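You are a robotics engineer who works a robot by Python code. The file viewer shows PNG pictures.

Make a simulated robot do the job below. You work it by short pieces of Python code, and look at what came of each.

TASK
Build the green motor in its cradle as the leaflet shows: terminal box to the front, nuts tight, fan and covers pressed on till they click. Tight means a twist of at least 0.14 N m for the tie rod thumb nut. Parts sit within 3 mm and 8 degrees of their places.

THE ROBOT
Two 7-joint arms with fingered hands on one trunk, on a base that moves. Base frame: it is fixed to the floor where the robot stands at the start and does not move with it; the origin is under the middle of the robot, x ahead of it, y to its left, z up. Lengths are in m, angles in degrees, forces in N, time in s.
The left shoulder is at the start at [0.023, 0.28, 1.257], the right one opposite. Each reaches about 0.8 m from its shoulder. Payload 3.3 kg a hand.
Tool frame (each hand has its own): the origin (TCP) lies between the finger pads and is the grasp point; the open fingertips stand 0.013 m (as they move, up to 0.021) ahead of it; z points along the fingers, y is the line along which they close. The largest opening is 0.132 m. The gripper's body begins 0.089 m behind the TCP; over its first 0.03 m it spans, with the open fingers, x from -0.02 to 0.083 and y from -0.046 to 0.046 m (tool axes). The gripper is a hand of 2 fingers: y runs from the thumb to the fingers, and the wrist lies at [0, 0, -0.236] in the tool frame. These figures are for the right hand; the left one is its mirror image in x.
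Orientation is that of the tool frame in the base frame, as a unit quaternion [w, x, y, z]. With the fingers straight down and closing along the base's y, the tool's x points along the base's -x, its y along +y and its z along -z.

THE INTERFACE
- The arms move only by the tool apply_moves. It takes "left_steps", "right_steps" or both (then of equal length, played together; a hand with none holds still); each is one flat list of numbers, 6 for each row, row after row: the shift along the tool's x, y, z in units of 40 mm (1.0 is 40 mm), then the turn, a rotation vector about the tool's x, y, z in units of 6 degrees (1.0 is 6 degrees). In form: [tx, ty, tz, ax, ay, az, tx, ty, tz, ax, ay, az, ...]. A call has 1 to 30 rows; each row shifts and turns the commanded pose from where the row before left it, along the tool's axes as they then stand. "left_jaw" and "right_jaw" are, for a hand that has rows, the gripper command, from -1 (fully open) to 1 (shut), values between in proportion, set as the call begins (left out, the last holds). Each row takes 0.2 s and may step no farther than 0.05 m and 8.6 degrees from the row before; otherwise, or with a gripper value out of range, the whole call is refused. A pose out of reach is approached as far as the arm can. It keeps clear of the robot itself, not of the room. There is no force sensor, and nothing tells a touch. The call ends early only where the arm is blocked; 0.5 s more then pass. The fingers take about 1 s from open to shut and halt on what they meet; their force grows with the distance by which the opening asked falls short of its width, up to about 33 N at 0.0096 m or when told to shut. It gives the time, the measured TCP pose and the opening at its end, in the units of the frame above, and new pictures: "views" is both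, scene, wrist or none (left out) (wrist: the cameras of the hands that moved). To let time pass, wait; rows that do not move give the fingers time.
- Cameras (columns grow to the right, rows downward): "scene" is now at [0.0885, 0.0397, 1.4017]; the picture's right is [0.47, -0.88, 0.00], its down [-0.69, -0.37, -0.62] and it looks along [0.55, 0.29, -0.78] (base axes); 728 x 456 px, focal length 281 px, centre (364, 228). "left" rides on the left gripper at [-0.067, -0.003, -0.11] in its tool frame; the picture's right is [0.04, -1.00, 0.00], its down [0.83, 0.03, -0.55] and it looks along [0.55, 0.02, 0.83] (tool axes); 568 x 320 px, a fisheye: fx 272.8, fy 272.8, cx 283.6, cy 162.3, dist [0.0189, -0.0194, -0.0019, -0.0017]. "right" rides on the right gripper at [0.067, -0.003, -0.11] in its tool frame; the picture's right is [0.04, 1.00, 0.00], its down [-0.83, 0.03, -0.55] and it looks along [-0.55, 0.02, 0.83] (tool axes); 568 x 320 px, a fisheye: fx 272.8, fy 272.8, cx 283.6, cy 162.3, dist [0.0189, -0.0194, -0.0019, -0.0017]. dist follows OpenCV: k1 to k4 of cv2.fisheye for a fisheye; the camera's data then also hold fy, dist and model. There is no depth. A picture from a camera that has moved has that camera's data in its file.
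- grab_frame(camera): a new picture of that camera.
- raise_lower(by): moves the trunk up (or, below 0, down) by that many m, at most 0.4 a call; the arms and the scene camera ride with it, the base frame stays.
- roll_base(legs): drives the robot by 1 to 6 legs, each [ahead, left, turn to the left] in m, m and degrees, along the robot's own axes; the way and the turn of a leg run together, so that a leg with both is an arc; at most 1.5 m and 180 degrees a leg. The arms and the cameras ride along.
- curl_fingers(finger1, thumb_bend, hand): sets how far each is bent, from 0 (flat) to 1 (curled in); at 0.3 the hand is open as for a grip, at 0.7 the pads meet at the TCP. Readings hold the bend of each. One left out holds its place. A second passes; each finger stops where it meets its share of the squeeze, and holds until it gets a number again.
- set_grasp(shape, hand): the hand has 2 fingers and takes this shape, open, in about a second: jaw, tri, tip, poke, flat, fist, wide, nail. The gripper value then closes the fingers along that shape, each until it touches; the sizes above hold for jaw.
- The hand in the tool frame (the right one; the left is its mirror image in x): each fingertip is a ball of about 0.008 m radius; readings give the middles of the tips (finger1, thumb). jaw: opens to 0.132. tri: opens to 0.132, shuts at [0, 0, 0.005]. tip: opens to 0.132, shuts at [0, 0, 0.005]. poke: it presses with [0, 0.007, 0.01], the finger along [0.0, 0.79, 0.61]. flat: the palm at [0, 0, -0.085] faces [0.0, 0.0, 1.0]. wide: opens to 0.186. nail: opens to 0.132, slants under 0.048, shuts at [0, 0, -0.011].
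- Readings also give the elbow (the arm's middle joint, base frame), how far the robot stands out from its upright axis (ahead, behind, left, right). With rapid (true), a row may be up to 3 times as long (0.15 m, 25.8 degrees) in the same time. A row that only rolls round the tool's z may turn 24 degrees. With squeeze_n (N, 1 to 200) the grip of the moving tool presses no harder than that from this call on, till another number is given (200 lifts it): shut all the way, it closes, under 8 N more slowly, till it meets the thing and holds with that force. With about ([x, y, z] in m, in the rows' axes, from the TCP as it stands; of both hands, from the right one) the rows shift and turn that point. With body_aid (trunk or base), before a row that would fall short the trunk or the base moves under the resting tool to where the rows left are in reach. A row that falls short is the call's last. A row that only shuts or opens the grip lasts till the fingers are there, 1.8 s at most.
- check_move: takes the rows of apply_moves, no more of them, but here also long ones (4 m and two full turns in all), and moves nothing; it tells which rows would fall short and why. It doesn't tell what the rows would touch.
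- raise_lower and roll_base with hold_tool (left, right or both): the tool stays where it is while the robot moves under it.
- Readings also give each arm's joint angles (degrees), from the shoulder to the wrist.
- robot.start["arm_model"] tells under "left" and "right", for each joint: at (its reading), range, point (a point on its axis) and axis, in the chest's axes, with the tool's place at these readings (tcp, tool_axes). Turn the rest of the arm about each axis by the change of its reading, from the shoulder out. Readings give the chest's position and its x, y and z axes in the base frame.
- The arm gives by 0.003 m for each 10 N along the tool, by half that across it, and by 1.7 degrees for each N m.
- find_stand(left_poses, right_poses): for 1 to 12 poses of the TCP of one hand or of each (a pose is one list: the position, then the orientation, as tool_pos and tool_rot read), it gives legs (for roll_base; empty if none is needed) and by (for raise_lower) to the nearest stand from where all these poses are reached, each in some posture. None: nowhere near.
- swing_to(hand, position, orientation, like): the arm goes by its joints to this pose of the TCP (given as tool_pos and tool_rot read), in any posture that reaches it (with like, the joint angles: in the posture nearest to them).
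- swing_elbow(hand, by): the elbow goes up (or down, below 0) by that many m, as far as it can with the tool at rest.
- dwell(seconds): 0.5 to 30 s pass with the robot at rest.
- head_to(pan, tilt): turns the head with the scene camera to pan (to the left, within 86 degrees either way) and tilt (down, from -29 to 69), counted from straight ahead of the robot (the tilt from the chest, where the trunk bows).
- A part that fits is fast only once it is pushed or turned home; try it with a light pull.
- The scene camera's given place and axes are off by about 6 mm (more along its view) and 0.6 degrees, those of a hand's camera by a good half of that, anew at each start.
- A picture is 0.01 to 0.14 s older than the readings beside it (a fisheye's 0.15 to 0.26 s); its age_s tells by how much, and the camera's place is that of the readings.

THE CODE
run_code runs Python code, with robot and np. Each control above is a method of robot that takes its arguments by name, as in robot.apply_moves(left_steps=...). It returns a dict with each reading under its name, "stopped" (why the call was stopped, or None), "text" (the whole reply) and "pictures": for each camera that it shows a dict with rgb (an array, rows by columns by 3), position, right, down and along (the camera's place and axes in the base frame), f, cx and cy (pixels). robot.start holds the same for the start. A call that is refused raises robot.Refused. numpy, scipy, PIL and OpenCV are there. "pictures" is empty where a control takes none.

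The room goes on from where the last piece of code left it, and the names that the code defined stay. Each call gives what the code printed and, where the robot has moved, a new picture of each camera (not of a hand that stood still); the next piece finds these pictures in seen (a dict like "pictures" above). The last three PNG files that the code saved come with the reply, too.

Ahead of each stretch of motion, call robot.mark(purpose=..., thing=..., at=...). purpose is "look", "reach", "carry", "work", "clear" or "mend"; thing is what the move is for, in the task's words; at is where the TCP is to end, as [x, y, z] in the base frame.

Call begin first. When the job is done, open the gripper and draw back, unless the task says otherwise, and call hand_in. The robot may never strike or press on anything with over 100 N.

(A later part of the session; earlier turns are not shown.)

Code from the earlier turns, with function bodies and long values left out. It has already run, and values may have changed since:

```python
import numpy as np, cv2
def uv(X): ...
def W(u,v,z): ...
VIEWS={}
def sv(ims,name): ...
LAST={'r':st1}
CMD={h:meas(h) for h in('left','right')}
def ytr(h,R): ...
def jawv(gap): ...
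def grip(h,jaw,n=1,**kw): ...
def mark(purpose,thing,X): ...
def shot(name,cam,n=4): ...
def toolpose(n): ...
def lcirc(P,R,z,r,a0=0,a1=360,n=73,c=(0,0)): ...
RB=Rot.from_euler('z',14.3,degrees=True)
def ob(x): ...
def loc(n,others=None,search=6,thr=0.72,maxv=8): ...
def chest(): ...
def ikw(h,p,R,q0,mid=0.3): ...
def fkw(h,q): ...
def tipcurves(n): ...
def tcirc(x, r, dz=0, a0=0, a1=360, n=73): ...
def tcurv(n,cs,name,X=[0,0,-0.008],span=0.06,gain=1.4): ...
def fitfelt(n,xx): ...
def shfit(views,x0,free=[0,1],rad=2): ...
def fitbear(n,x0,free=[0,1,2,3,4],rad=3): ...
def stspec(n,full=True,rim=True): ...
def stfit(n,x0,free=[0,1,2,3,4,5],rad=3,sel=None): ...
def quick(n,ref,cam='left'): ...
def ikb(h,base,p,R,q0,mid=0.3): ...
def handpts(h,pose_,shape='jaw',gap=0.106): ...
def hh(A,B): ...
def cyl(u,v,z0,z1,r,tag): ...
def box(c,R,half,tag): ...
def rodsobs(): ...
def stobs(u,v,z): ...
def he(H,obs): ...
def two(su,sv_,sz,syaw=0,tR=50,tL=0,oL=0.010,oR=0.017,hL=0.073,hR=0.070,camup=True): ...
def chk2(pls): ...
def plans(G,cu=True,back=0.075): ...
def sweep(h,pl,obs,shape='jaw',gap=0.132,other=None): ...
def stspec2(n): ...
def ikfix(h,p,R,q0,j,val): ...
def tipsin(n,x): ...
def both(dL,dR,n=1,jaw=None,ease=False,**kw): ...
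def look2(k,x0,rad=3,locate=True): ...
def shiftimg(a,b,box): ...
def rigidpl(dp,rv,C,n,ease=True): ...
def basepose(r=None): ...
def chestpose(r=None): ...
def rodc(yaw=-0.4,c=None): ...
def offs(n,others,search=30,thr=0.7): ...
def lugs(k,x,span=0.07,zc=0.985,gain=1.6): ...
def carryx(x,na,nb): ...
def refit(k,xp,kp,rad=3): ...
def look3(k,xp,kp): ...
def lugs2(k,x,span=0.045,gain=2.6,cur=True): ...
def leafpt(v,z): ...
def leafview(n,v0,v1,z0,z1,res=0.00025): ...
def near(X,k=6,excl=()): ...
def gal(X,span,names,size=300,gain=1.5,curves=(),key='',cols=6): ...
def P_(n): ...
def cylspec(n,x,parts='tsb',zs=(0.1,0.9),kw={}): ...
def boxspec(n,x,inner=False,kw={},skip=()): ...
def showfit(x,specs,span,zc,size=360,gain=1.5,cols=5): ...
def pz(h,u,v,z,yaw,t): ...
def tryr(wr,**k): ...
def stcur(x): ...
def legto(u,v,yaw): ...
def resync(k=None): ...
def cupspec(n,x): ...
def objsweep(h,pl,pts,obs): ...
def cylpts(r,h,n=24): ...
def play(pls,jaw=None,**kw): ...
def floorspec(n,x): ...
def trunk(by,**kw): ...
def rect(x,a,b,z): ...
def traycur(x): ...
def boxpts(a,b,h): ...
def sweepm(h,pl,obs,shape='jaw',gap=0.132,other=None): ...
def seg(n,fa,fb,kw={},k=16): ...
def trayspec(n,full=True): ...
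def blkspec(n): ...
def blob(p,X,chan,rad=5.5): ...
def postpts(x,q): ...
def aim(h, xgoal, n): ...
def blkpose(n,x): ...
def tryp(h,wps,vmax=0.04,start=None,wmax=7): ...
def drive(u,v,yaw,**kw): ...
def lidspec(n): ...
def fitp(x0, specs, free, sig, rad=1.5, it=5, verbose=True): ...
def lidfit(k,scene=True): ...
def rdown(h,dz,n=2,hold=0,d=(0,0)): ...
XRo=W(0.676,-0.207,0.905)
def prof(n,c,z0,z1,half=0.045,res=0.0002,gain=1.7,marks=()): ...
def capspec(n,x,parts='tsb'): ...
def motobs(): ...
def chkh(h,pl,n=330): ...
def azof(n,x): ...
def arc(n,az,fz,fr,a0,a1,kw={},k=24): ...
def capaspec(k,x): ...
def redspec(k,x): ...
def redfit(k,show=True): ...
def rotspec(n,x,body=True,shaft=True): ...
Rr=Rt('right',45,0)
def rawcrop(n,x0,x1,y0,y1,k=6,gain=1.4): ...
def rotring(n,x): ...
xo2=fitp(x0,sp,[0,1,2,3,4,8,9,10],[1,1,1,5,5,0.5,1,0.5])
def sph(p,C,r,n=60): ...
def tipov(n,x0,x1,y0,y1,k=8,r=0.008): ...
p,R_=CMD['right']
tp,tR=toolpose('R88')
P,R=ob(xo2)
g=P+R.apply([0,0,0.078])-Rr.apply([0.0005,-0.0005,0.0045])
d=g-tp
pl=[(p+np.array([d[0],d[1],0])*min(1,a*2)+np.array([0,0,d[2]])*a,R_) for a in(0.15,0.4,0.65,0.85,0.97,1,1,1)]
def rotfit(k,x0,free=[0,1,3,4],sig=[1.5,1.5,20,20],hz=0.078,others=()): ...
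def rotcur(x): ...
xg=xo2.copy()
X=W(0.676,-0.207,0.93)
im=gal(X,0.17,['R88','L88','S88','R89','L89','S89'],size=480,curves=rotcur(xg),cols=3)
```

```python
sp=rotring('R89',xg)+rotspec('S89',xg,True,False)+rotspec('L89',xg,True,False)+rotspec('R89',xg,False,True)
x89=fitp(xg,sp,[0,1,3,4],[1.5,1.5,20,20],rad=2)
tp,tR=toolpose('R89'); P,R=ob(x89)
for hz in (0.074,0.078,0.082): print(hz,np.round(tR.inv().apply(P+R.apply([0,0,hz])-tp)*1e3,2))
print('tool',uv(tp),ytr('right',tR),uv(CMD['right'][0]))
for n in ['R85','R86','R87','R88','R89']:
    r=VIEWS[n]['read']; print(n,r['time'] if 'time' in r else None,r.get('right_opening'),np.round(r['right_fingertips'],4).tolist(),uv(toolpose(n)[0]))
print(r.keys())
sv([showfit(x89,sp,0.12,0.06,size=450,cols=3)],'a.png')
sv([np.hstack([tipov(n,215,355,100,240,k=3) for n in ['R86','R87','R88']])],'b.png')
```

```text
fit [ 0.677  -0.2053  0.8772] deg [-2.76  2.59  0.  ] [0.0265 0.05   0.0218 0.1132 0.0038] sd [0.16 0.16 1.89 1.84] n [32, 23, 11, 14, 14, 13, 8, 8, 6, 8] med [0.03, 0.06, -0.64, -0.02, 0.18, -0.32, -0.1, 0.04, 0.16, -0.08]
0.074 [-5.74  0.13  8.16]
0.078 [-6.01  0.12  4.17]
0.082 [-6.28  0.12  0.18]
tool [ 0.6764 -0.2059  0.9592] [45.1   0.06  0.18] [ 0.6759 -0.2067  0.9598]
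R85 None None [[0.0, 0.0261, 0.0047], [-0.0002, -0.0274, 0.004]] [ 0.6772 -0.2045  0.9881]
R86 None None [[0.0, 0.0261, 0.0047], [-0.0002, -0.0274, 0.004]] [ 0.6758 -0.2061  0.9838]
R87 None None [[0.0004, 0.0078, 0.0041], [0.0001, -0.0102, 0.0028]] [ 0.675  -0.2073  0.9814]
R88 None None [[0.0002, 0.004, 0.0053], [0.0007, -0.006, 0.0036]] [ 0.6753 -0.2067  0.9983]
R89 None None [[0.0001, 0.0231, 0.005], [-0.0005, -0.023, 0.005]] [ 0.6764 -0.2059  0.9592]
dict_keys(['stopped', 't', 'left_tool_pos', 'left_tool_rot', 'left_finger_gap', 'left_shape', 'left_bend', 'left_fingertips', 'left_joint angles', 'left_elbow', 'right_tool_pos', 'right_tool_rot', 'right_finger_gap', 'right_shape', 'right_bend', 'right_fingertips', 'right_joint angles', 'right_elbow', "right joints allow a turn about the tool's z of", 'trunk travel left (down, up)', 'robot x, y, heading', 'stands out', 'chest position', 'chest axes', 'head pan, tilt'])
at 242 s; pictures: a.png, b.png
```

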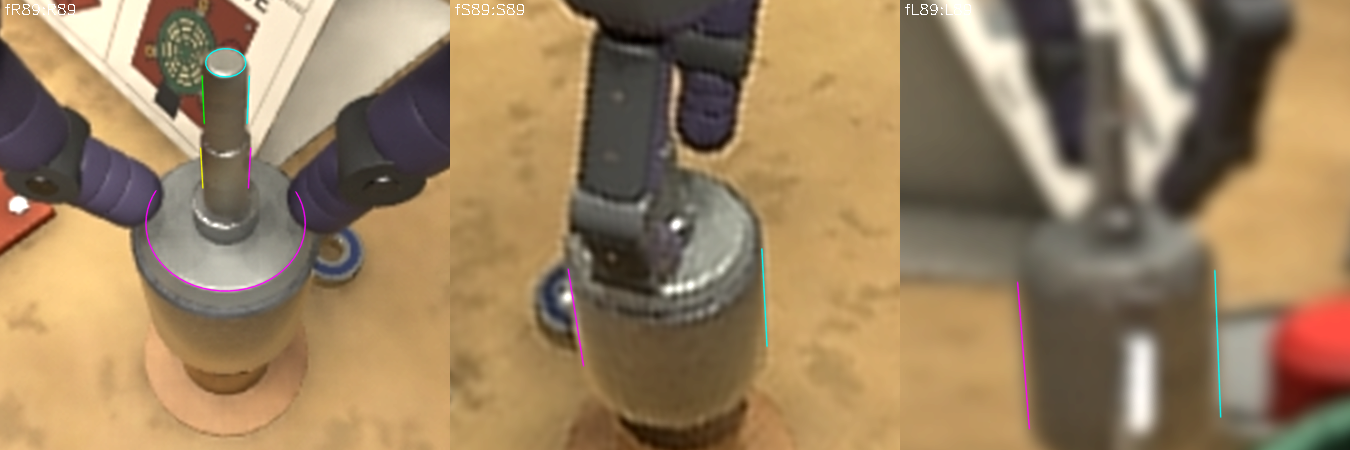

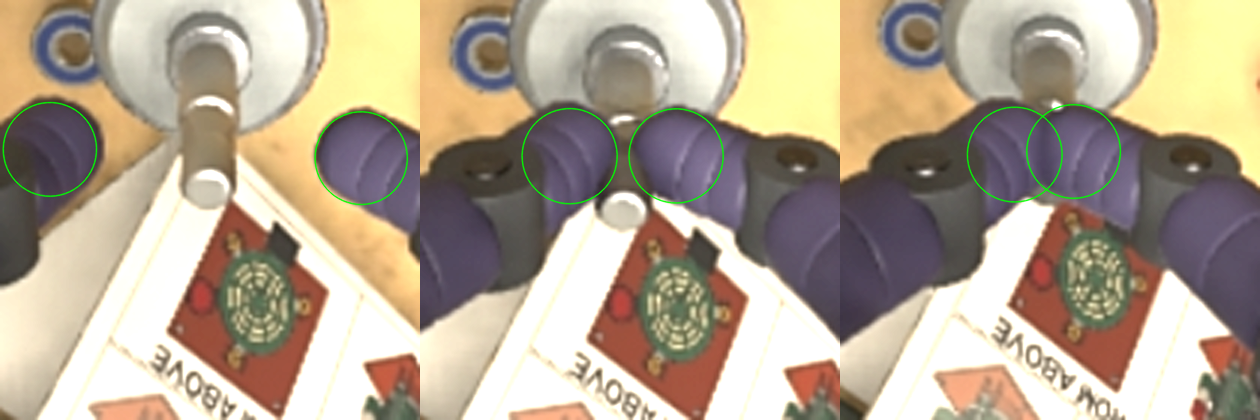

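```python
for n,p in VIEWS.items():
    if 'read' in p and p['cam']!='scene':
        r=p['read']; h=p['cam']
        try: print(n,round(r['t'],1),r[h+'_shape'],r[h+'_finger_gap'],np.round(uv(toolpose(n)[0]),3),np.round(ytr(h,toolpose(n)[1])))
        except Exception as e: print(n,e)
```

```text
R0 0.0 jaw 0.1318 [ 0.337 -0.083  1.121] [-14.  -0.   0.]
L0 0.0 jaw 0.1318 [0.431 0.307 1.155] [166.   0.   0.]
R1 2.7 jaw 0.1318 [ 0.624 -0.021  1.121] [-0. -0.  0.]
L1 2.7 jaw 0.1318 [0.618 0.38  1.155] [180.   0.   0.]
R2 6.3 jaw 0.1318 [ 0.765 -0.355  1.001] [ 7.  8. -0.]
R3 9.1 jaw 0.1216 [ 0.816 -0.352  0.858] [7. 6. 0.]
R4 11.2 jaw 0.1081 [ 0.814 -0.348  0.834] [ 7.  6. -0.]
R5 12.9 jaw 0.1012 [ 0.815 -0.349  0.866] [7. 6. 0.]
R6 19.8 jaw 0.1008 [ 0.561 -0.008  0.899] [-0.  7. -0.]
R7 21.5 jaw 0.1008 [ 0.563 -0.009  0.876] [-0. 11. -1.]
R8 26.6 jaw 0.1266 [ 0.559 -0.251  1.037] [-0.  1. -0.]
L9 32.9 nail 0.1318 [0.631 0.28  1.07 ] [-0. -0. -0.]
L10 35.2 nail 0.0382 [0.687 0.282 0.867] [-40.  -0.  -0.]
L11 37.9 nail 0.0261 [0.687 0.283 0.83 ] [-40.   0.  -0.]
L12 39.6 nail 0.0247 [0.688 0.284 0.863] [-40.   0.   0.]
L13 44.9 nail 0.0241 [ 0.566 -0.014  0.895] [-0.  0.  0.]
R13 44.9 jaw 0.1266 [ 0.559 -0.252  1.037] [-0.  0. -0.]
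L14 46.3 nail 0.0241 [ 0.568 -0.013  0.871] [-0.  0.  0.]
L15 47.7 nail 0.0471 [ 0.566 -0.012  0.869] [-0.  0.  0.]
L16 52.1 nail 0.0473 [0.626 0.229 0.819] [-25.   0.   0.]
L17 54.7 nail 0.0248 [0.626 0.228 0.835] [-25.   0.   0.]
L18 58.8 nail 0.0247 [ 0.568 -0.015  0.887] [0. 0. 4.]
L19 61.0 nail 0.0248 [ 0.568 -0.012  0.872] [0. 0. 4.]
L20 62.2 nail 0.0426 [ 0.567 -0.011  0.871] [0. 0. 4.]
L21 67.4 jaw 0.128 [0.788 0.414 0.966] [-0. 12.  0.]
R21 67.4 jaw 0.1266 [ 0.559 -0.25   1.037] [-0.  0.  0.]
L22 69.9 jaw 0.1315 [0.834 0.41  0.893] [-0. 12.  0.]
L23 73.2 jaw 0.0253 [0.833 0.411 0.923] [ 0. 12.  0.]
L24 73.2 jaw 0.0253 [0.833 0.411 0.923] [ 0. 12.  0.]
L25 77.3 jaw 0.1317 [0.844 0.411 0.899] [ 0. 11.  0.]
L26 80.4 jaw 0.1056 [0.846 0.413 0.898] [ 0. 11.  0.]
L27 81.7 jaw 0.1055 [0.846 0.413 0.898] [ 0. 10.  0.]
L28 83.1 jaw 0.1054 [0.847 0.414 0.903] [ 1. 10.  0.]
L29 84.6 jaw 0.1052 [0.848 0.414 0.908] [ 0. 11.  0.]
L30_0 85.2 jaw 0.1052 [0.847 0.414 0.908] [ 0. 10.  0.]
L30_1 86.3 jaw 0.1062 [0.848 0.414 0.91 ] [ 0. 11.  0.]
L31 89.2 jaw 0.1252 [0.838 0.413 0.895] [ 0. 10.  0.]
L32 93.8 jaw 0.1062 [0.806 0.4   0.896] [ 1. 11.  0.]
L33 99.8 jaw 0.1319 [0.76  0.38  0.941] [-0. 10.  0.]
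L34 103.1 jaw 0.1319 [0.76 0.38 0.94] [ 0. 10.  0.]
R34 103.1 jaw 0.1266 [ 0.584 -0.081  1.037] [5. 0. 0.]
L35 108.8 jaw 0.1319 [0.762 0.39  0.941] [-120.   -0.    0.]
R35 108.8 jaw 0.1299 [0.733 0.337 0.947] [-119.  -57.   -0.]
R36 110.0 jaw 0.1299 [0.733 0.337 0.948] [-119.  -57.   -0.]
L37 111.7 jaw 0.1319 [0.763 0.39  0.9  ] [-120.    0.   -0.]
R37 111.7 jaw 0.1299 [0.747 0.362 0.894] [-120.  -57.    0.]
L38 118.6 jaw 0.1029 [0.764 0.393 0.905] [-120.   -0.    0.]
R38 118.6 jaw 0.1003 [0.748 0.365 0.897] [-120.  -56.    0.]
L39 121.6 jaw 0.1029 [0.764 0.393 0.905] [-120.   -0.    0.]
R39 121.6 jaw 0.1003 [0.749 0.365 0.898] [-120.  -56.    0.]
L40 123.4 jaw 0.1026 [0.764 0.393 0.956] [-120.    2.    0.]
R40 123.4 jaw 0.1002 [0.749 0.365 0.947] [-120.  -54.    0.]
L41 125.6 jaw 0.1024 [0.766 0.392 1.094] [-120.    2.    0.]
R41 125.6 jaw 0.1002 [0.75  0.364 1.085] [-120.  -54.    0.]
L42 128.2 jaw 0.1023 [0.568 0.009 1.094] [-119.    2.    0.]
R42 128.2 jaw 0.1002 [ 0.553 -0.02   1.088] [-120.  -54.    0.]
L43 128.2 jaw 0.1023 [0.568 0.009 1.094] [-119.    2.    0.]
R43 128.2 jaw 0.1002 [ 0.553 -0.02   1.088] [-120.  -54.    0.]
L44 128.7 jaw 0.1023 [0.57  0.013 1.094] [-120.    3.    0.]
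R44 128.7 jaw 0.1002 [ 0.554 -0.016  1.085] [-120.  -54.    0.]
L45 130.2 jaw 0.1022 [0.575 0.002 1.076] [-120.    3.    0.]
R45 130.2 jaw 0.1002 [ 0.559 -0.028  1.069] [-120.  -54.    0.]
L46 131.0 jaw 0.1022 [0.574 0.001 1.072] [-119.    3.    0.]
R46 131.0 jaw 0.1001 [ 0.558 -0.03   1.065] [-119.  -54.    0.]
L47 132.4 jaw 0.1022 [0.574 0.001 1.054] [-119.    3.    0.]
R47 132.4 jaw 0.1003 [ 0.558 -0.03   1.048] [-119.  -54.    0.]
L48 134.1 jaw 0.1021 [0.574 0.001 0.963] [-119.    3.    0.]
R48 134.1 jaw 0.1001 [ 0.558 -0.03   0.955] [-119.  -54.    1.]
L49 135.8 jaw 0.1019 [0.574 0.002 0.951] [-119.    3.    0.]
R49 135.8 jaw 0.0992 [ 0.559 -0.029  0.945] [-119.  -54.    0.]
L50 136.3 jaw 0.1019 [0.574 0.002 0.951] [-119.    3.    0.]
R50 136.3 jaw 0.0992 [ 0.558 -0.029  0.944] [-119.  -54.    0.]
L51 145.1 jaw 0.0595 [0.528 0.227 0.988] [-59.  -0.   0.]
R51 145.1 jaw 0.1318 [ 0.499 -0.27   0.999] [45. -0.  0.]
L53 153.5 jaw 0.06 [0.543 0.23  0.875] [-59.  -0.   0.]
L54 156.0 jaw 0.0252 [0.544 0.231 0.869] [-59.  -0.   0.]
L55 159.9 jaw 0.025 [ 0.606 -0.08   1.017] [-59.  -0.   0.]
R55 159.9 jaw 0.1318 [ 0.497 -0.271  0.999] [45. -0.  0.]
L56 161.1 jaw 0.025 [ 0.606 -0.077  0.971] [-59.  -0.   0.]
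R56 161.1 jaw 0.1318 [ 0.497 -0.271  0.952] [45. -0.  0.]
L57 161.8 jaw 0.025 [ 0.605 -0.08   0.968] [-59.  -0.   0.]
R57 161.8 jaw 0.1318 [ 0.497 -0.271  0.953] [45. -0.  0.]
L58 163.4 jaw 0.0255 [ 0.606 -0.079  0.945] [-59.  -0.   0.]
R58 163.4 jaw 0.1318 [ 0.497 -0.271  0.953] [45. -0.  0.]
L59 169.0 jaw 0.0577 [0.537 0.13  0.853] [-12.   0.   1.]
L60 171.5 jaw 0.0363 [0.537 0.129 0.842] [-11.   0.  -0.]
L61 174.9 jaw 0.0355 [ 0.49  -0.013  0.952] [-1.  0.  0.]
R61 174.9 jaw 0.1318 [ 0.497 -0.27   0.953] [45. -0.  0.]
L62 175.7 jaw 0.0355 [ 0.49  -0.01   0.948] [-0.  0. -0.]
R62 175.7 jaw 0.1318 [ 0.497 -0.27   0.953] [45. -0.  0.]
L63 176.4 jaw 0.0355 [ 0.489 -0.011  0.947] [-0.  0. -0.]
R63 176.4 jaw 0.1318 [ 0.497 -0.27   0.953] [45. -0.  0.]
L64 177.5 jaw 0.0369 [ 0.488 -0.012  0.944] [-0.  0. -0.]
R64 177.5 jaw 0.1318 [ 0.497 -0.27   0.953] [45. -0.  0.]
L65 178.4 jaw 0.0351 [ 0.488 -0.011  0.945] [-0.  0. -0.]
L66 179.5 jaw 0.0353 [ 0.488 -0.01   0.941] [-0.  0. -0.]
L67 183.0 jaw 0.0604 [ 0.485 -0.008  0.98 ] [-0.  0. -0.]
R68 186.6 jaw 0.0686 [ 0.548 -0.205  0.844] [44.  0.  0.]
R69 189.3 jaw 0.043 [ 0.548 -0.205  0.837] [44.  0.  0.]
L70 196.7 jaw 0.0604 [0.506 0.752 0.857] [-45.  10.   0.]
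R70 196.7 jaw 0.0427 [ 0.489 -0.013  0.958] [-1.  0.  0.]
L71 198.6 jaw 0.0604 [0.509 0.751 0.836] [-45.  10.   0.]
R71 198.6 jaw 0.0427 [ 0.492 -0.012  0.955] [ 1.  0. -1.]
L72 201.7 jaw 0.0316 [0.508 0.752 0.836] [-45.  10.   0.]
R72 201.7 jaw 0.0428 [ 0.491 -0.012  0.944] [ 1.  0. -1.]
R73 202.8 jaw 0.043 [ 0.491 -0.012  0.942] [ 1.  0. -1.]
R74 204.3 jaw 0.0432 [ 0.491 -0.012  0.94 ] [ 1.  0. -1.]
R75 206.5 jaw 0.0443 [ 0.491 -0.011  0.942] [ 1.  0. -1.]
R76 207.4 jaw 0.0443 [ 0.49  -0.012  0.946] [ 1.  0. -1.]
L77 219.5 jaw 0.0315 [ 0.607 -0.082  0.976] [-59.  10.  -0.]
R77 219.5 jaw 0.0758 [ 0.496 -0.249  1.032] [34.  3. -0.]
L78 220.3 jaw 0.0315 [ 0.606 -0.079  0.973] [-59.  10.  -0.]
R78 220.3 jaw 0.0758 [ 0.496 -0.249  1.032] [34.  3. -0.]
L79 220.9 jaw 0.0315 [ 0.607 -0.076  0.972] [-59.   9.  -1.]
R79 220.9 jaw 0.0758 [ 0.496 -0.249  1.032] [34.  3. -0.]
L80 221.4 jaw 0.0315 [ 0.607 -0.077  0.971] [-59.   9.  -1.]
R80 221.4 jaw 0.0758 [ 0.496 -0.249  1.032] [34.  3. -0.]
L81 222.8 jaw 0.0314 [ 0.607 -0.078  0.964] [-59.   9.  -1.]
R81 222.8 jaw 0.0758 [ 0.496 -0.249  1.032] [34.  3. -0.]
L82 224.3 jaw 0.0317 [ 0.607 -0.078  0.956] [-59.   9.  -1.]
R82 224.3 jaw 0.0758 [ 0.496 -0.249  1.032] [34.  3. -0.]
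L83 225.4 jaw 0.0321 [ 0.607 -0.078  0.956] [-59.   9.  -1.]
R83 225.4 jaw 0.0758 [ 0.496 -0.248  1.032] [34.  3. -0.]
L84 226.9 jaw 0.0313 [ 0.606 -0.078  0.96 ] [-59.   9.  -1.]
R84 226.9 jaw 0.0758 [ 0.496 -0.249  1.032] [34.  3. -0.]
L85 233.7 jaw 0.1313 [0.599 0.17  1.021] [-80.  20.   0.]
R85 233.7 jaw 0.036 [ 0.677 -0.205  0.988] [45.  0.  0.]
R86 234.4 jaw 0.036 [ 0.676 -0.206  0.984] [45. -0.  0.]
R87 237.0 jaw 0.0057 [ 0.675 -0.207  0.981] [45.  0.  0.]
R88 238.7 jaw 0.0 [ 0.675 -0.207  0.998] [45.  0.  0.]
L88 238.7 jaw 0.1313 [0.6   0.169 1.021] [-80.  20.   0.]
R89 241.5 jaw 0.0296 [ 0.676 -0.206  0.959] [45.  0.  0.]
L89 241.5 jaw 0.1313 [0.6   0.169 1.021] [-80.  20.   0.]
at 242 s; pictures: none, as the robot has not moved
```

```python
ims=[VIEWS[n]['rgb'].astype(np.uint8) for n in ['L39','L41','L44','L47','L28','L29','L30_0','L30_1']]
sv([np.vstack([np.hstack(ims[0:2]),np.hstack(ims[2:4])])],'a.png')
sv([np.vstack([np.hstack(ims[4:6]),np.hstack(ims[6:8])])],'b.png')
```

```text
at 242 s; pictures: a.png, b.png
```

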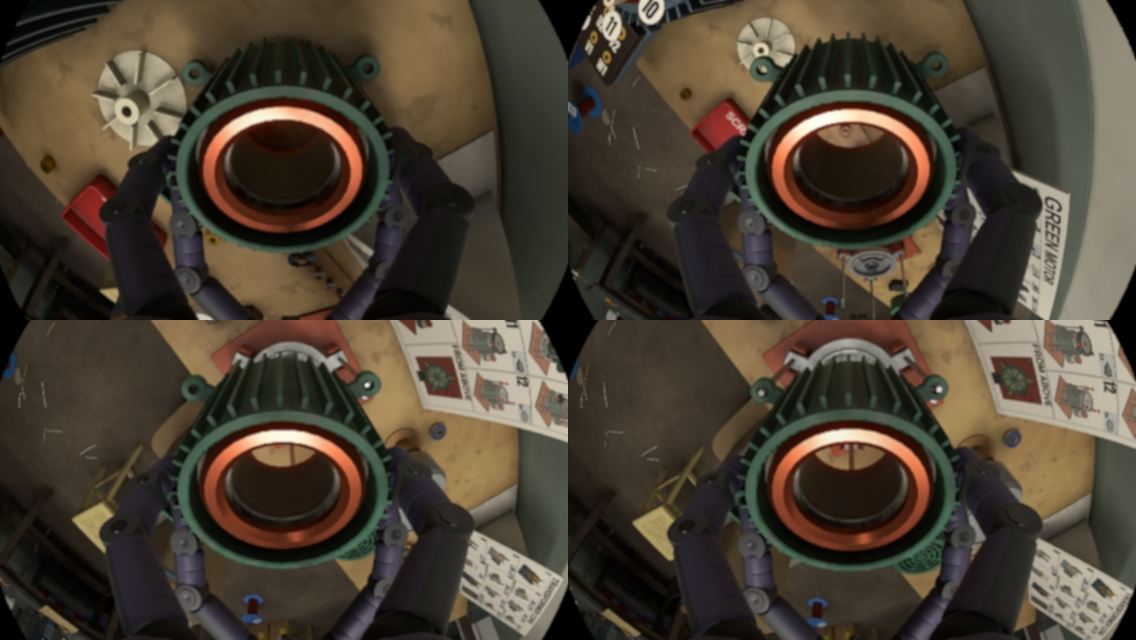

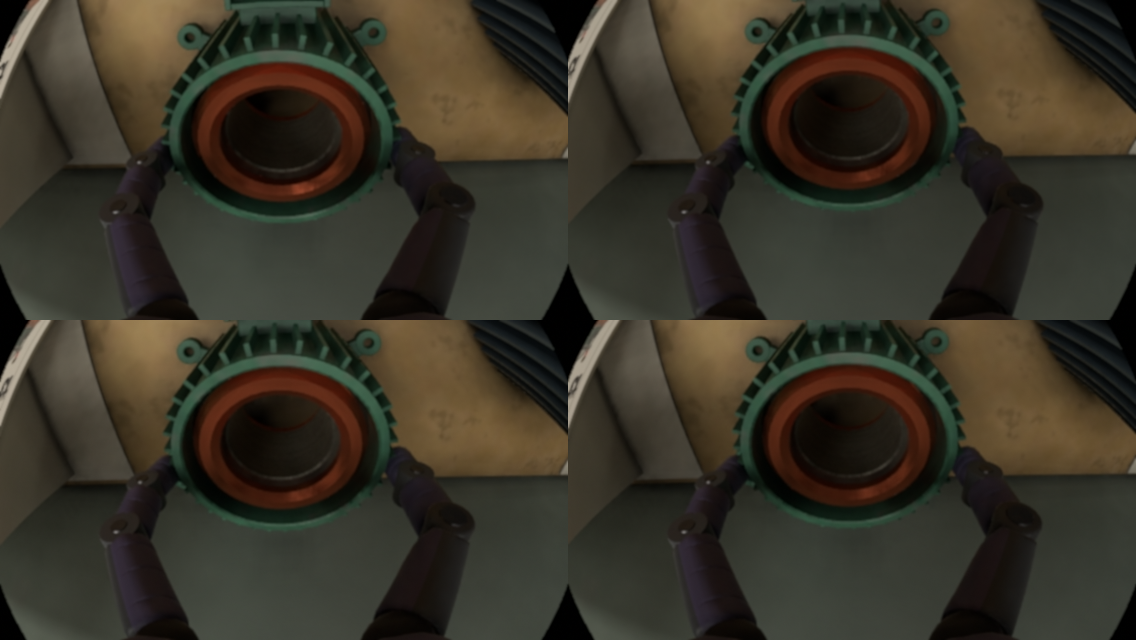

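```python
p0,R0=CMD['right']; D=R0.apply([-0.0062,0.0005,0])
mark('mend','rotor',p0+D)
play({'right':[(p0+D*0.5,R0),(p0+D,R0),(p0+D,R0)]},{'right':jawv(0.022)})
shot('R90','right',8); loc('R90')
sp=rotring('R90',x89)+rotspec('R90',x89,False,True)
x90=fitp(x89,sp,[0,1,3,4],[.3,.3,3,3],rad=2)
tp,tR=toolpose('R90'); 
for x_ in (x89,x90):
    P,R=ob(x_); print(np.round(tR.inv().apply(P+R.apply([0,0,0.077])-tp)*1e3,2))
print(np.round(LAST['r']['right_fingertips'],4))
sv([showfit(x90,sp,0.1,0.08,size=560,cols=1),tipov('R90',215,355,100,240,k=4)],'a.png')
```

```text
right t 242.6 stop None uvz [ 0.6799 -0.2023  0.9585] ytr [45.03 -0.01  0.26] err mm [ 0.  -0.4 -1.3] deg [ 0.26  0.01 -0.03] gap 0.0213 tips [[-0.0004, 0.0177, 0.0057], [0.0006, -0.019, 0.0051]] q [113.3, 3.8, -126.9, 86.3, -56.0, 24.3, 37.6]
R90 matches [('R88', 312), ('R87', 310), ('R85', 308), ('R89', 290), ('S55', 288), ('R86', 274), ('S57', 272), ('S77', 271)]
S55 R90 80 0.31 | S57 R90 80 0.28 | S77 R90 80 0.26 | R85 R90 80 0.18 | R86 R90 80 0.16 | R87 R90 80 0.18 | R88 R90 80 0.17 | R89 R90 80 0.15 | 
R90 [-0.3  0.1 -0.8] [0.04 0.03 0.05] | 
tool [ 0.6797 -0.2018  0.9595] [45.09  0.04  0.18]
fit [ 0.677  -0.2053  0.8772] deg [-2.78  2.54  0.  ] [0.0265 0.05   0.0218 0.1132 0.0038] sd [0.14 0.15 1.61 1.56] n [34, 23, 8, 7, 7, 8] med [-0.06, -0.05, 0.07, -0.43, 0.07, -0.05]
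[-0.71 -0.41  5.48]
[-0.67 -0.28  5.47]
[[-0.0004  0.0177  0.0057]
 [ 0.0006 -0.019   0.0051]]
at 243 s; pictures: scene, right, a.png
```

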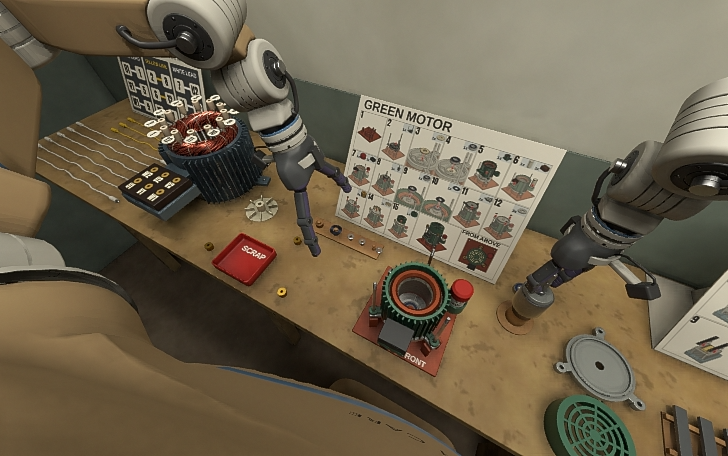

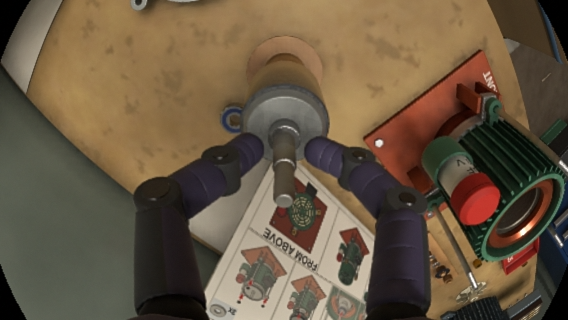

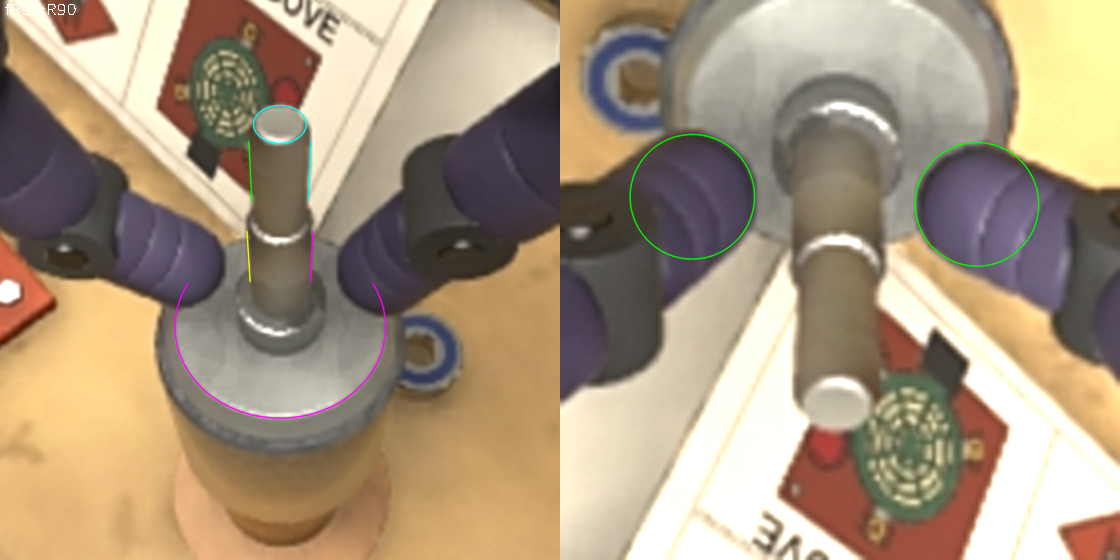

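```python
p0,R0=CMD['right']; D=R0.apply([-0.0010,0.0,0])
play({'right':[(p0+D,R0)]})
r=grip('right',1,1,squeeze_n=6)
def rotlook(k,x0,sig=[1.5,1.5,25,25],others=(),free=[0,1,3,4]):
    n='R%d'%k; shot(n,'right',8); loc(n); sp=rotring(n,x0)+rotspec(n,x0,False,True)[1::2]
    for o in others: shot(o+str(k),{'L':'left','S':'scene'}[o],8); loc(o+str(k)); sp+=rotspec(o+str(k),x0,True,False)
    x=fitp(x0,sp,free,sig,rad=2.5); tp,tR=toolpose(n); P,R=ob(x); print(n,'shaft at grip height in tool',np.round(tR.inv().apply(P+R.apply([0,0,0.077])-tp)*1e3,2),'top',np.round(tR.inv().apply(P+R.apply([0,0,0.1132])-tp)*1e3,2))
    sv([showfit(x,sp,0.1,0.07,size=450,cols=1+len(others)),tipov(n,215,355,100,240,k=4)],'a.png'); return x
x91=rotlook(91,x90)
```

```text
right t 243.0 stop None uvz [ 0.6807 -0.2007  0.9581] ytr [45.03 -0.01  0.26] err mm [ 0.1  0.5 -1.7] deg [ 0.26  0.01 -0.03] gap 0.0224 tips [[0.0013, 0.019, 0.005], [0.0006, -0.019, 0.0051]] q [113.2, 3.6, -126.9, 86.0, -56.0, 24.3, 37.5]
right t 244.3 stop None uvz [ 0.6808 -0.2007  0.9578] ytr [45.03  0.04  0.16] err mm [ 0.2  0.5 -2. ] deg [ 0.16 -0.04 -0.03] gap 0.0077 tips [[-0.0002, 0.0133, 0.0052], [-0.0003, -0.0106, 0.0051]] q [113.2, 3.6, -126.9, 86.1, -56.0, 24.3, 37.6]
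R91 matches [('R90', 357), ('R87', 318), ('R88', 300), ('S55', 297), ('R85', 297), ('R89', 289), ('S77', 280), ('S56', 280)]
S55 R91 80 0.32 | S56 R91 80 0.29 | S77 R91 80 0.29 | R85 R91 80 0.16 | R87 R91 80 0.17 | R88 R91 80 0.16 | R89 R91 80 0.19 | R90 R91 80 0.16 | 
R91 [-0.3 -0.2 -0.8] [ 0.01  0.04 -0.03] | 
tool [ 0.6804 -0.201   0.9592] [45.1   0.03  0.16]
fit [ 0.6764 -0.2052  0.8772] deg [-3.3  1.6  0. ] [0.0265 0.05   0.0218 0.1132 0.0038] sd [0.23 0.23 2.53 2.4 ] n [39, 22, 7, 8] med [0.03, 0.08, -0.29, 0.08]
R91 shaft at grip height in tool [1.15 1.49 5.18] top [ -1.06   2.15 -30.95]
Traceback (most recent call last):
  File "code183", line 9, in <module>
    x91=rotlook(91,x90)
  File "code183", line 8, in rotlook
    sv([showfit(x,sp,0.1,0.07,size=450,cols=1+len(others)),tipov(n,215,355,100,240,k=4)],'a.png'); return x
    ~~^^^^^^^^^^^^^^^^^^^^^^^^^^^^^^^^^^^^^^^^^^^^^^^^^^^^^^^^^^^^^^^^^^^^^^^^^^^^^^^^^^^^^^^^^^^
  File "code12", line 36, in sv
    def sv(ims,name): Image.fromarray(np.hstack(ims)).save(name)
                                      ~~~~~~~~~^^^^^
ValueError: all the input array dimensions except for the concatenation axis must match exactly, but along dimension 0, the array at index 0 has size 450 and the array at index 1 has size 560
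at 244 s; pictures: scene, right
```

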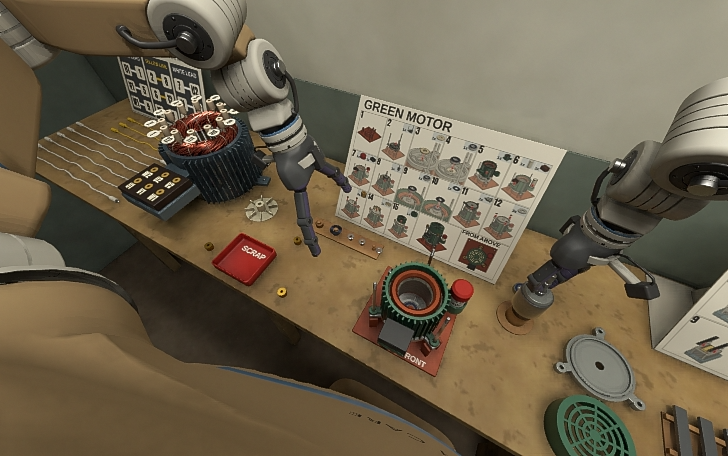

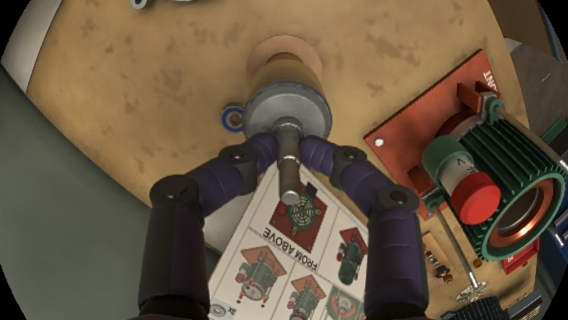

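```python
def rotlook(k,x0,sig=[1.5,1.5,25,25],others=(),free=[0,1,3,4],new=True):
    n='R%d'%k
    if new: shot(n,'right',8); loc(n)
    sp=rotring(n,x0)+rotspec(n,x0,False,True)[1::2]
    for o in others:
        if new: shot(o+str(k),{'L':'left','S':'scene'}[o],8); loc(o+str(k))
        sp+=rotspec(o+str(k),x0,True,False)
    x=fitp(x0,sp,free,sig,rad=2.5); tp,tR=toolpose(n); P,R=ob(x); print(n,'shaft at grip height in tool',np.round(tR.inv().apply(P+R.apply([0,0,0.077])-tp)*1e3,2),'top',np.round(tR.inv().apply(P+R.apply([0,0,0.1132])-tp)*1e3,2))
    sv([showfit(x,sp,0.1,0.07,size=420,cols=1+len(others)),tipov(n,215,355,100,240,k=3)],'a.png'); return x
x91=rotlook(91,x90,new=False)
sv([rawcrop('R90',235,335,105,215,6,1.8),rawcrop('R91',235,335,105,215,6,1.8)],'b.png')
print(LAST['r']['right_bend'])
```

```text
fit [ 0.6764 -0.2052  0.8772] deg [-3.3  1.6  0. ] [0.0265 0.05   0.0218 0.1132 0.0038] sd [0.23 0.23 2.53 2.4 ] n [39, 22, 7, 8] med [0.03, 0.08, -0.29, 0.08]
R91 shaft at grip height in tool [1.15 1.49 5.18] top [ -1.06   2.15 -30.95]
[0.67, 0.68]
at 244 s; pictures: a.png, b.png
```

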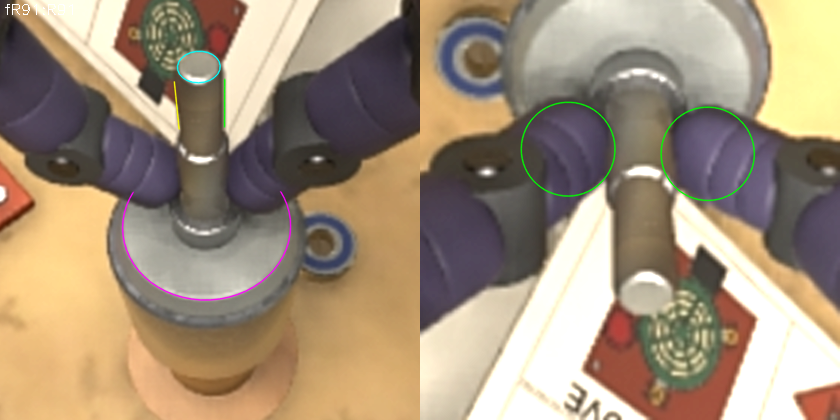

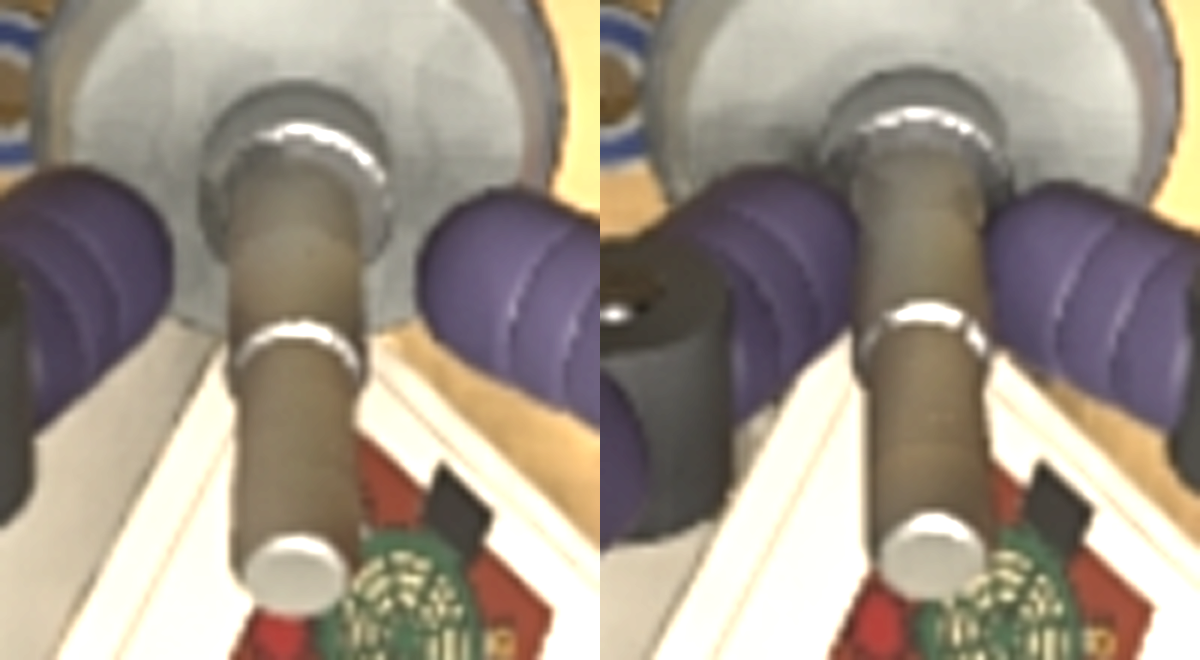

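```python
p0,R0=CMD['right']; D=W(-0.0025,-0.0060,0)
mark('mend','rotor',p0+D)
play({'right':[(p0+D*0.3,R0),(p0+D*0.7,R0),(p0+D,R0),(p0+D,R0)]})
x0=xo2.copy(); x0[3:5]=0
x92=rotlook(92,x0,others=('L','S'))
sv([rawcrop('R91',235,335,105,215,6,1.8),rawcrop('R92',235,335,105,215,6,1.8)],'b.png')
```

```text
right t 245.2 stop None uvz [ 0.6778 -0.2057  0.9598] ytr [45.03  0.04  0.16] err mm [-0.3  1.5 -0. ] deg [ 0.16 -0.04 -0.03] gap 0.0078 tips [[-0.0002, 0.0133, 0.0052], [-0.0003, -0.0106, 0.0051]] q [113.4, 4.8, -126.9, 87.5, -55.9, 23.6, 37.6]
R92 matches [('R88', 329), ('R87', 325), ('R90', 319), ('R85', 309), ('R91', 303), ('S55', 293), ('R89', 290), ('R86', 279)]
S55 R92 80 0.27 | R85 R92 80 0.15 | R86 R92 80 0.19 | R87 R92 80 0.18 | R88 R92 80 0.19 | R89 R92 80 0.13 | R90 R92 80 0.13 | R91 R92 80 0.14 | 
R92 [0.3 1.7 1.4] [0.02 0.03 0.03] | 
tool [ 0.6793 -0.2042  0.9589] [45.11  0.05  0.16]
L92 matches [('L88', 114), ('L89', 110), ('L85', 109), ('S2', 81), ('S1', 81), ('S8', 77), ('L9', 73), ('R1', 72)]
S1 L92 80 0.41 | R1 L92 72 0.43 | S2 L92 80 0.40 | S8 L92 77 0.44 | L9 L92 73 0.46 | L85 L92 80 0.17 | L88 L92 80 0.07 | L89 L92 80 0.09 | 
L92 [-0.1 -0.9 -1.2] [-0.19  0.08  0.14] | 
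tool [0.5997 0.1693 1.021 ] [-79.89  19.84   0.17]
S92 matches [('S88', 769), ('S89', 766), ('S85', 756), ('S77', 645), ('S61', 588), ('S55', 554), ('S56', 520), ('S52', 519)]
S52 S92 80 0.19 | S55 S92 80 0.21 | S56 S92 80 0.18 | S61 S92 80 0.18 | S77 S92 80 0.19 | S85 S92 80 0.17 | S88 S92 80 0.17 | S89 S92 80 0.06 | 
S92 [ 0.1  0.1 -0.2] [-0.   -0.02  0.01] | 
fit [ 0.6774 -0.207   0.8772] deg [ 0.93 -1.95  0.  ] [0.0265 0.05   0.0218 0.1132 0.0038] sd [0.19 0.22 2.19 2.1 ] n [25, 12, 6, 4, 14, 14, 13, 14] med [0.29, 0.01, 0.0, -0.25, 0.18, -0.32, -0.41, 0.07]
R92 shaft at grip height in tool [6.06 0.38 4.79] top [  7.31   0.74 -31.38]
at 245 s; pictures: scene, right, a.png, b.png
```

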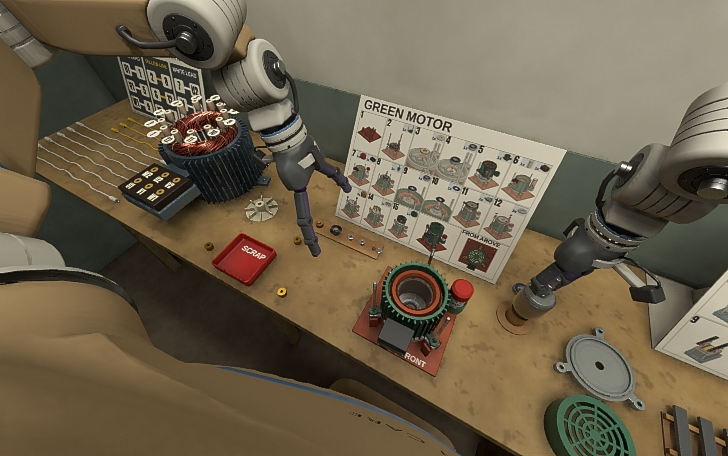

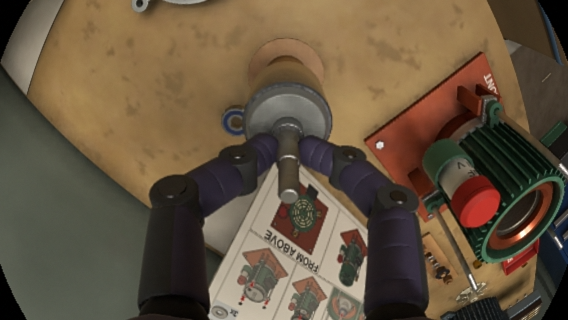

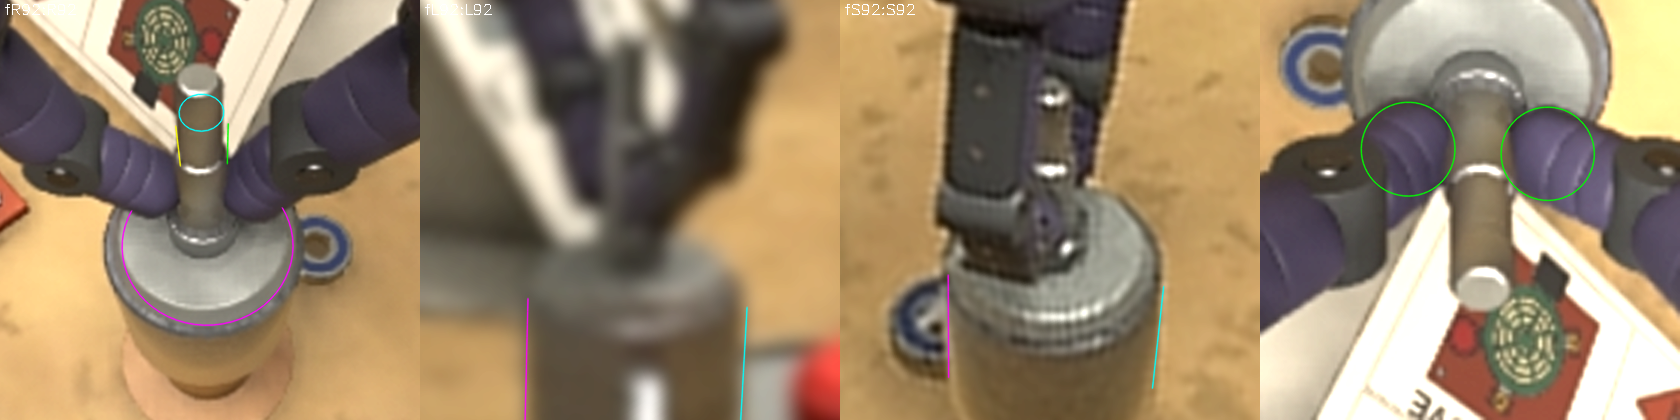

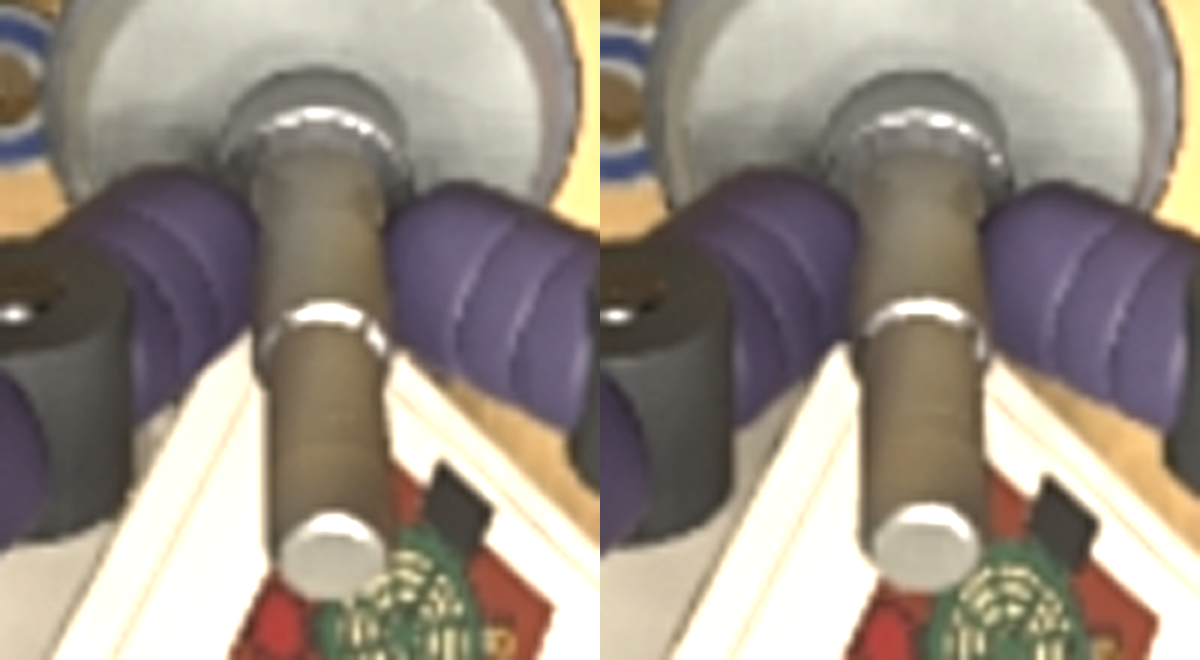

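```python
x0=x91.copy(); x0[0:2]=[0.6762,-0.2062]; x0[3:5]=np.radians([-1.6,1.0])
x92=rotlook(92,x0,others=('L','S'),new=False)
```

```text
fit [ 0.6759 -0.2069  0.8772] deg [-1.97  1.09  0.  ] [0.0265 0.05   0.0218 0.1132 0.0038] sd [0.17 0.18 1.94 1.85] n [38, 22, 7, 8, 14, 13, 10, 11] med [-0.16, -0.0, 0.07, -0.09, 0.33, -0.16, -0.09, 0.67]
R92 shaft at grip height in tool [1.43 1.39 4.8 ] top [  0.04   1.68 -31.38]
at 245 s; pictures: a.png
```

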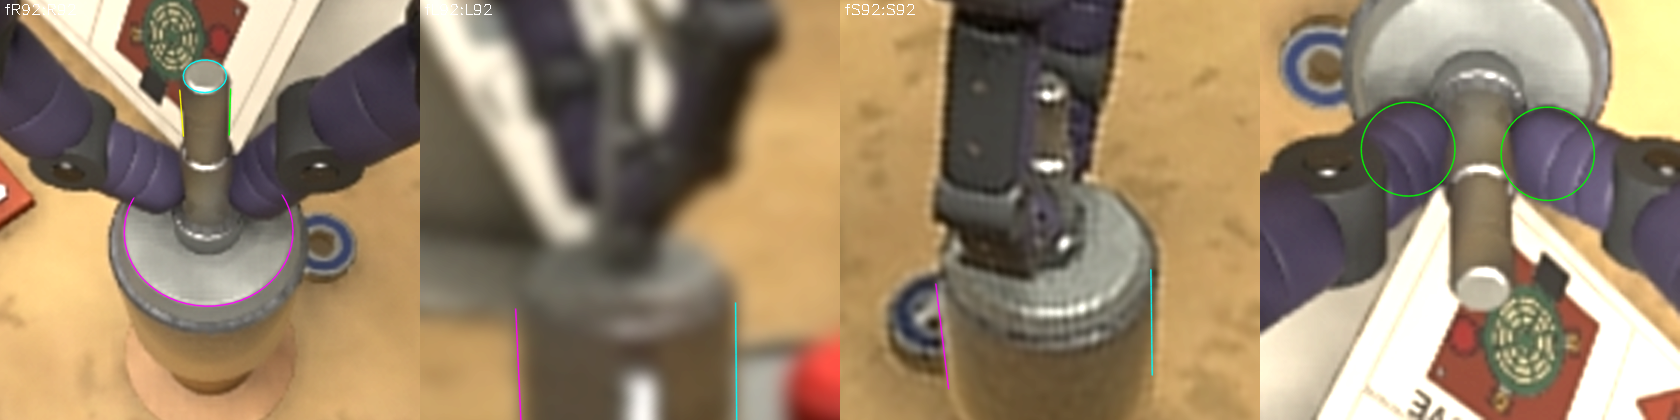

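```python
p0,R0=CMD['right']; D=W(-0.0014,-0.0026,0)
play({'right':[(p0+D*0.5,R0),(p0+D,R0),(p0+D,R0),(p0+D,R0),(p0+D,R0)]},{'right':1},squeeze_n=16)
x0=x92.copy(); x0[3:5]=np.radians([-0.3,0.2])
x93=rotlook(93,x0)
sv([rawcrop('R92',235,335,105,215,6,1.8),rawcrop('R93',235,335,105,215,6,1.8)],'b.png')
```

```text
right t 246.3 stop None uvz [ 0.677  -0.2096  0.9595] ytr [45.03  0.04  0.16] err mm [ 0.3  0.2 -0.3] deg [ 0.16 -0.04 -0.03] gap 0.0071 tips [[0.0004, 0.0122, 0.0048], [-0.0007, -0.0095, 0.0041]] q [113.6, 5.4, -126.8, 88.3, -56.0, 23.2, 37.7]
R93 matches [('R89', 334), ('R92', 332), ('R87', 330), ('R88', 320), ('R91', 308), ('R90', 305), ('S55', 302), ('R85', 294)]
S55 R93 80 0.31 | R85 R93 80 0.19 | R87 R93 80 0.16 | R88 R93 80 0.16 | R89 R93 80 0.15 | R90 R93 80 0.20 | R91 R93 80 0.19 | R92 R93 80 0.16 | 
R93 [0.3 0.1 0.2] [-0.02 -0.02  0.05] | 
tool [ 0.6771 -0.2087  0.959 ] [45.09  0.12  0.14]
fit [ 0.6751 -0.2076  0.8772] deg [ 0.8 -0.2  0. ] [0.0265 0.05   0.0218 0.1132 0.0038] sd [0.23 0.22 2.26 2.31] n [37, 22, 8, 8] med [-0.05, -0.2, -0.05, -0.08]
R93 shaft at grip height in tool [1.57 1.61 4.78] top [  1.94   1.25 -31.42]
at 246 s; pictures: scene, a.png, b.png
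```

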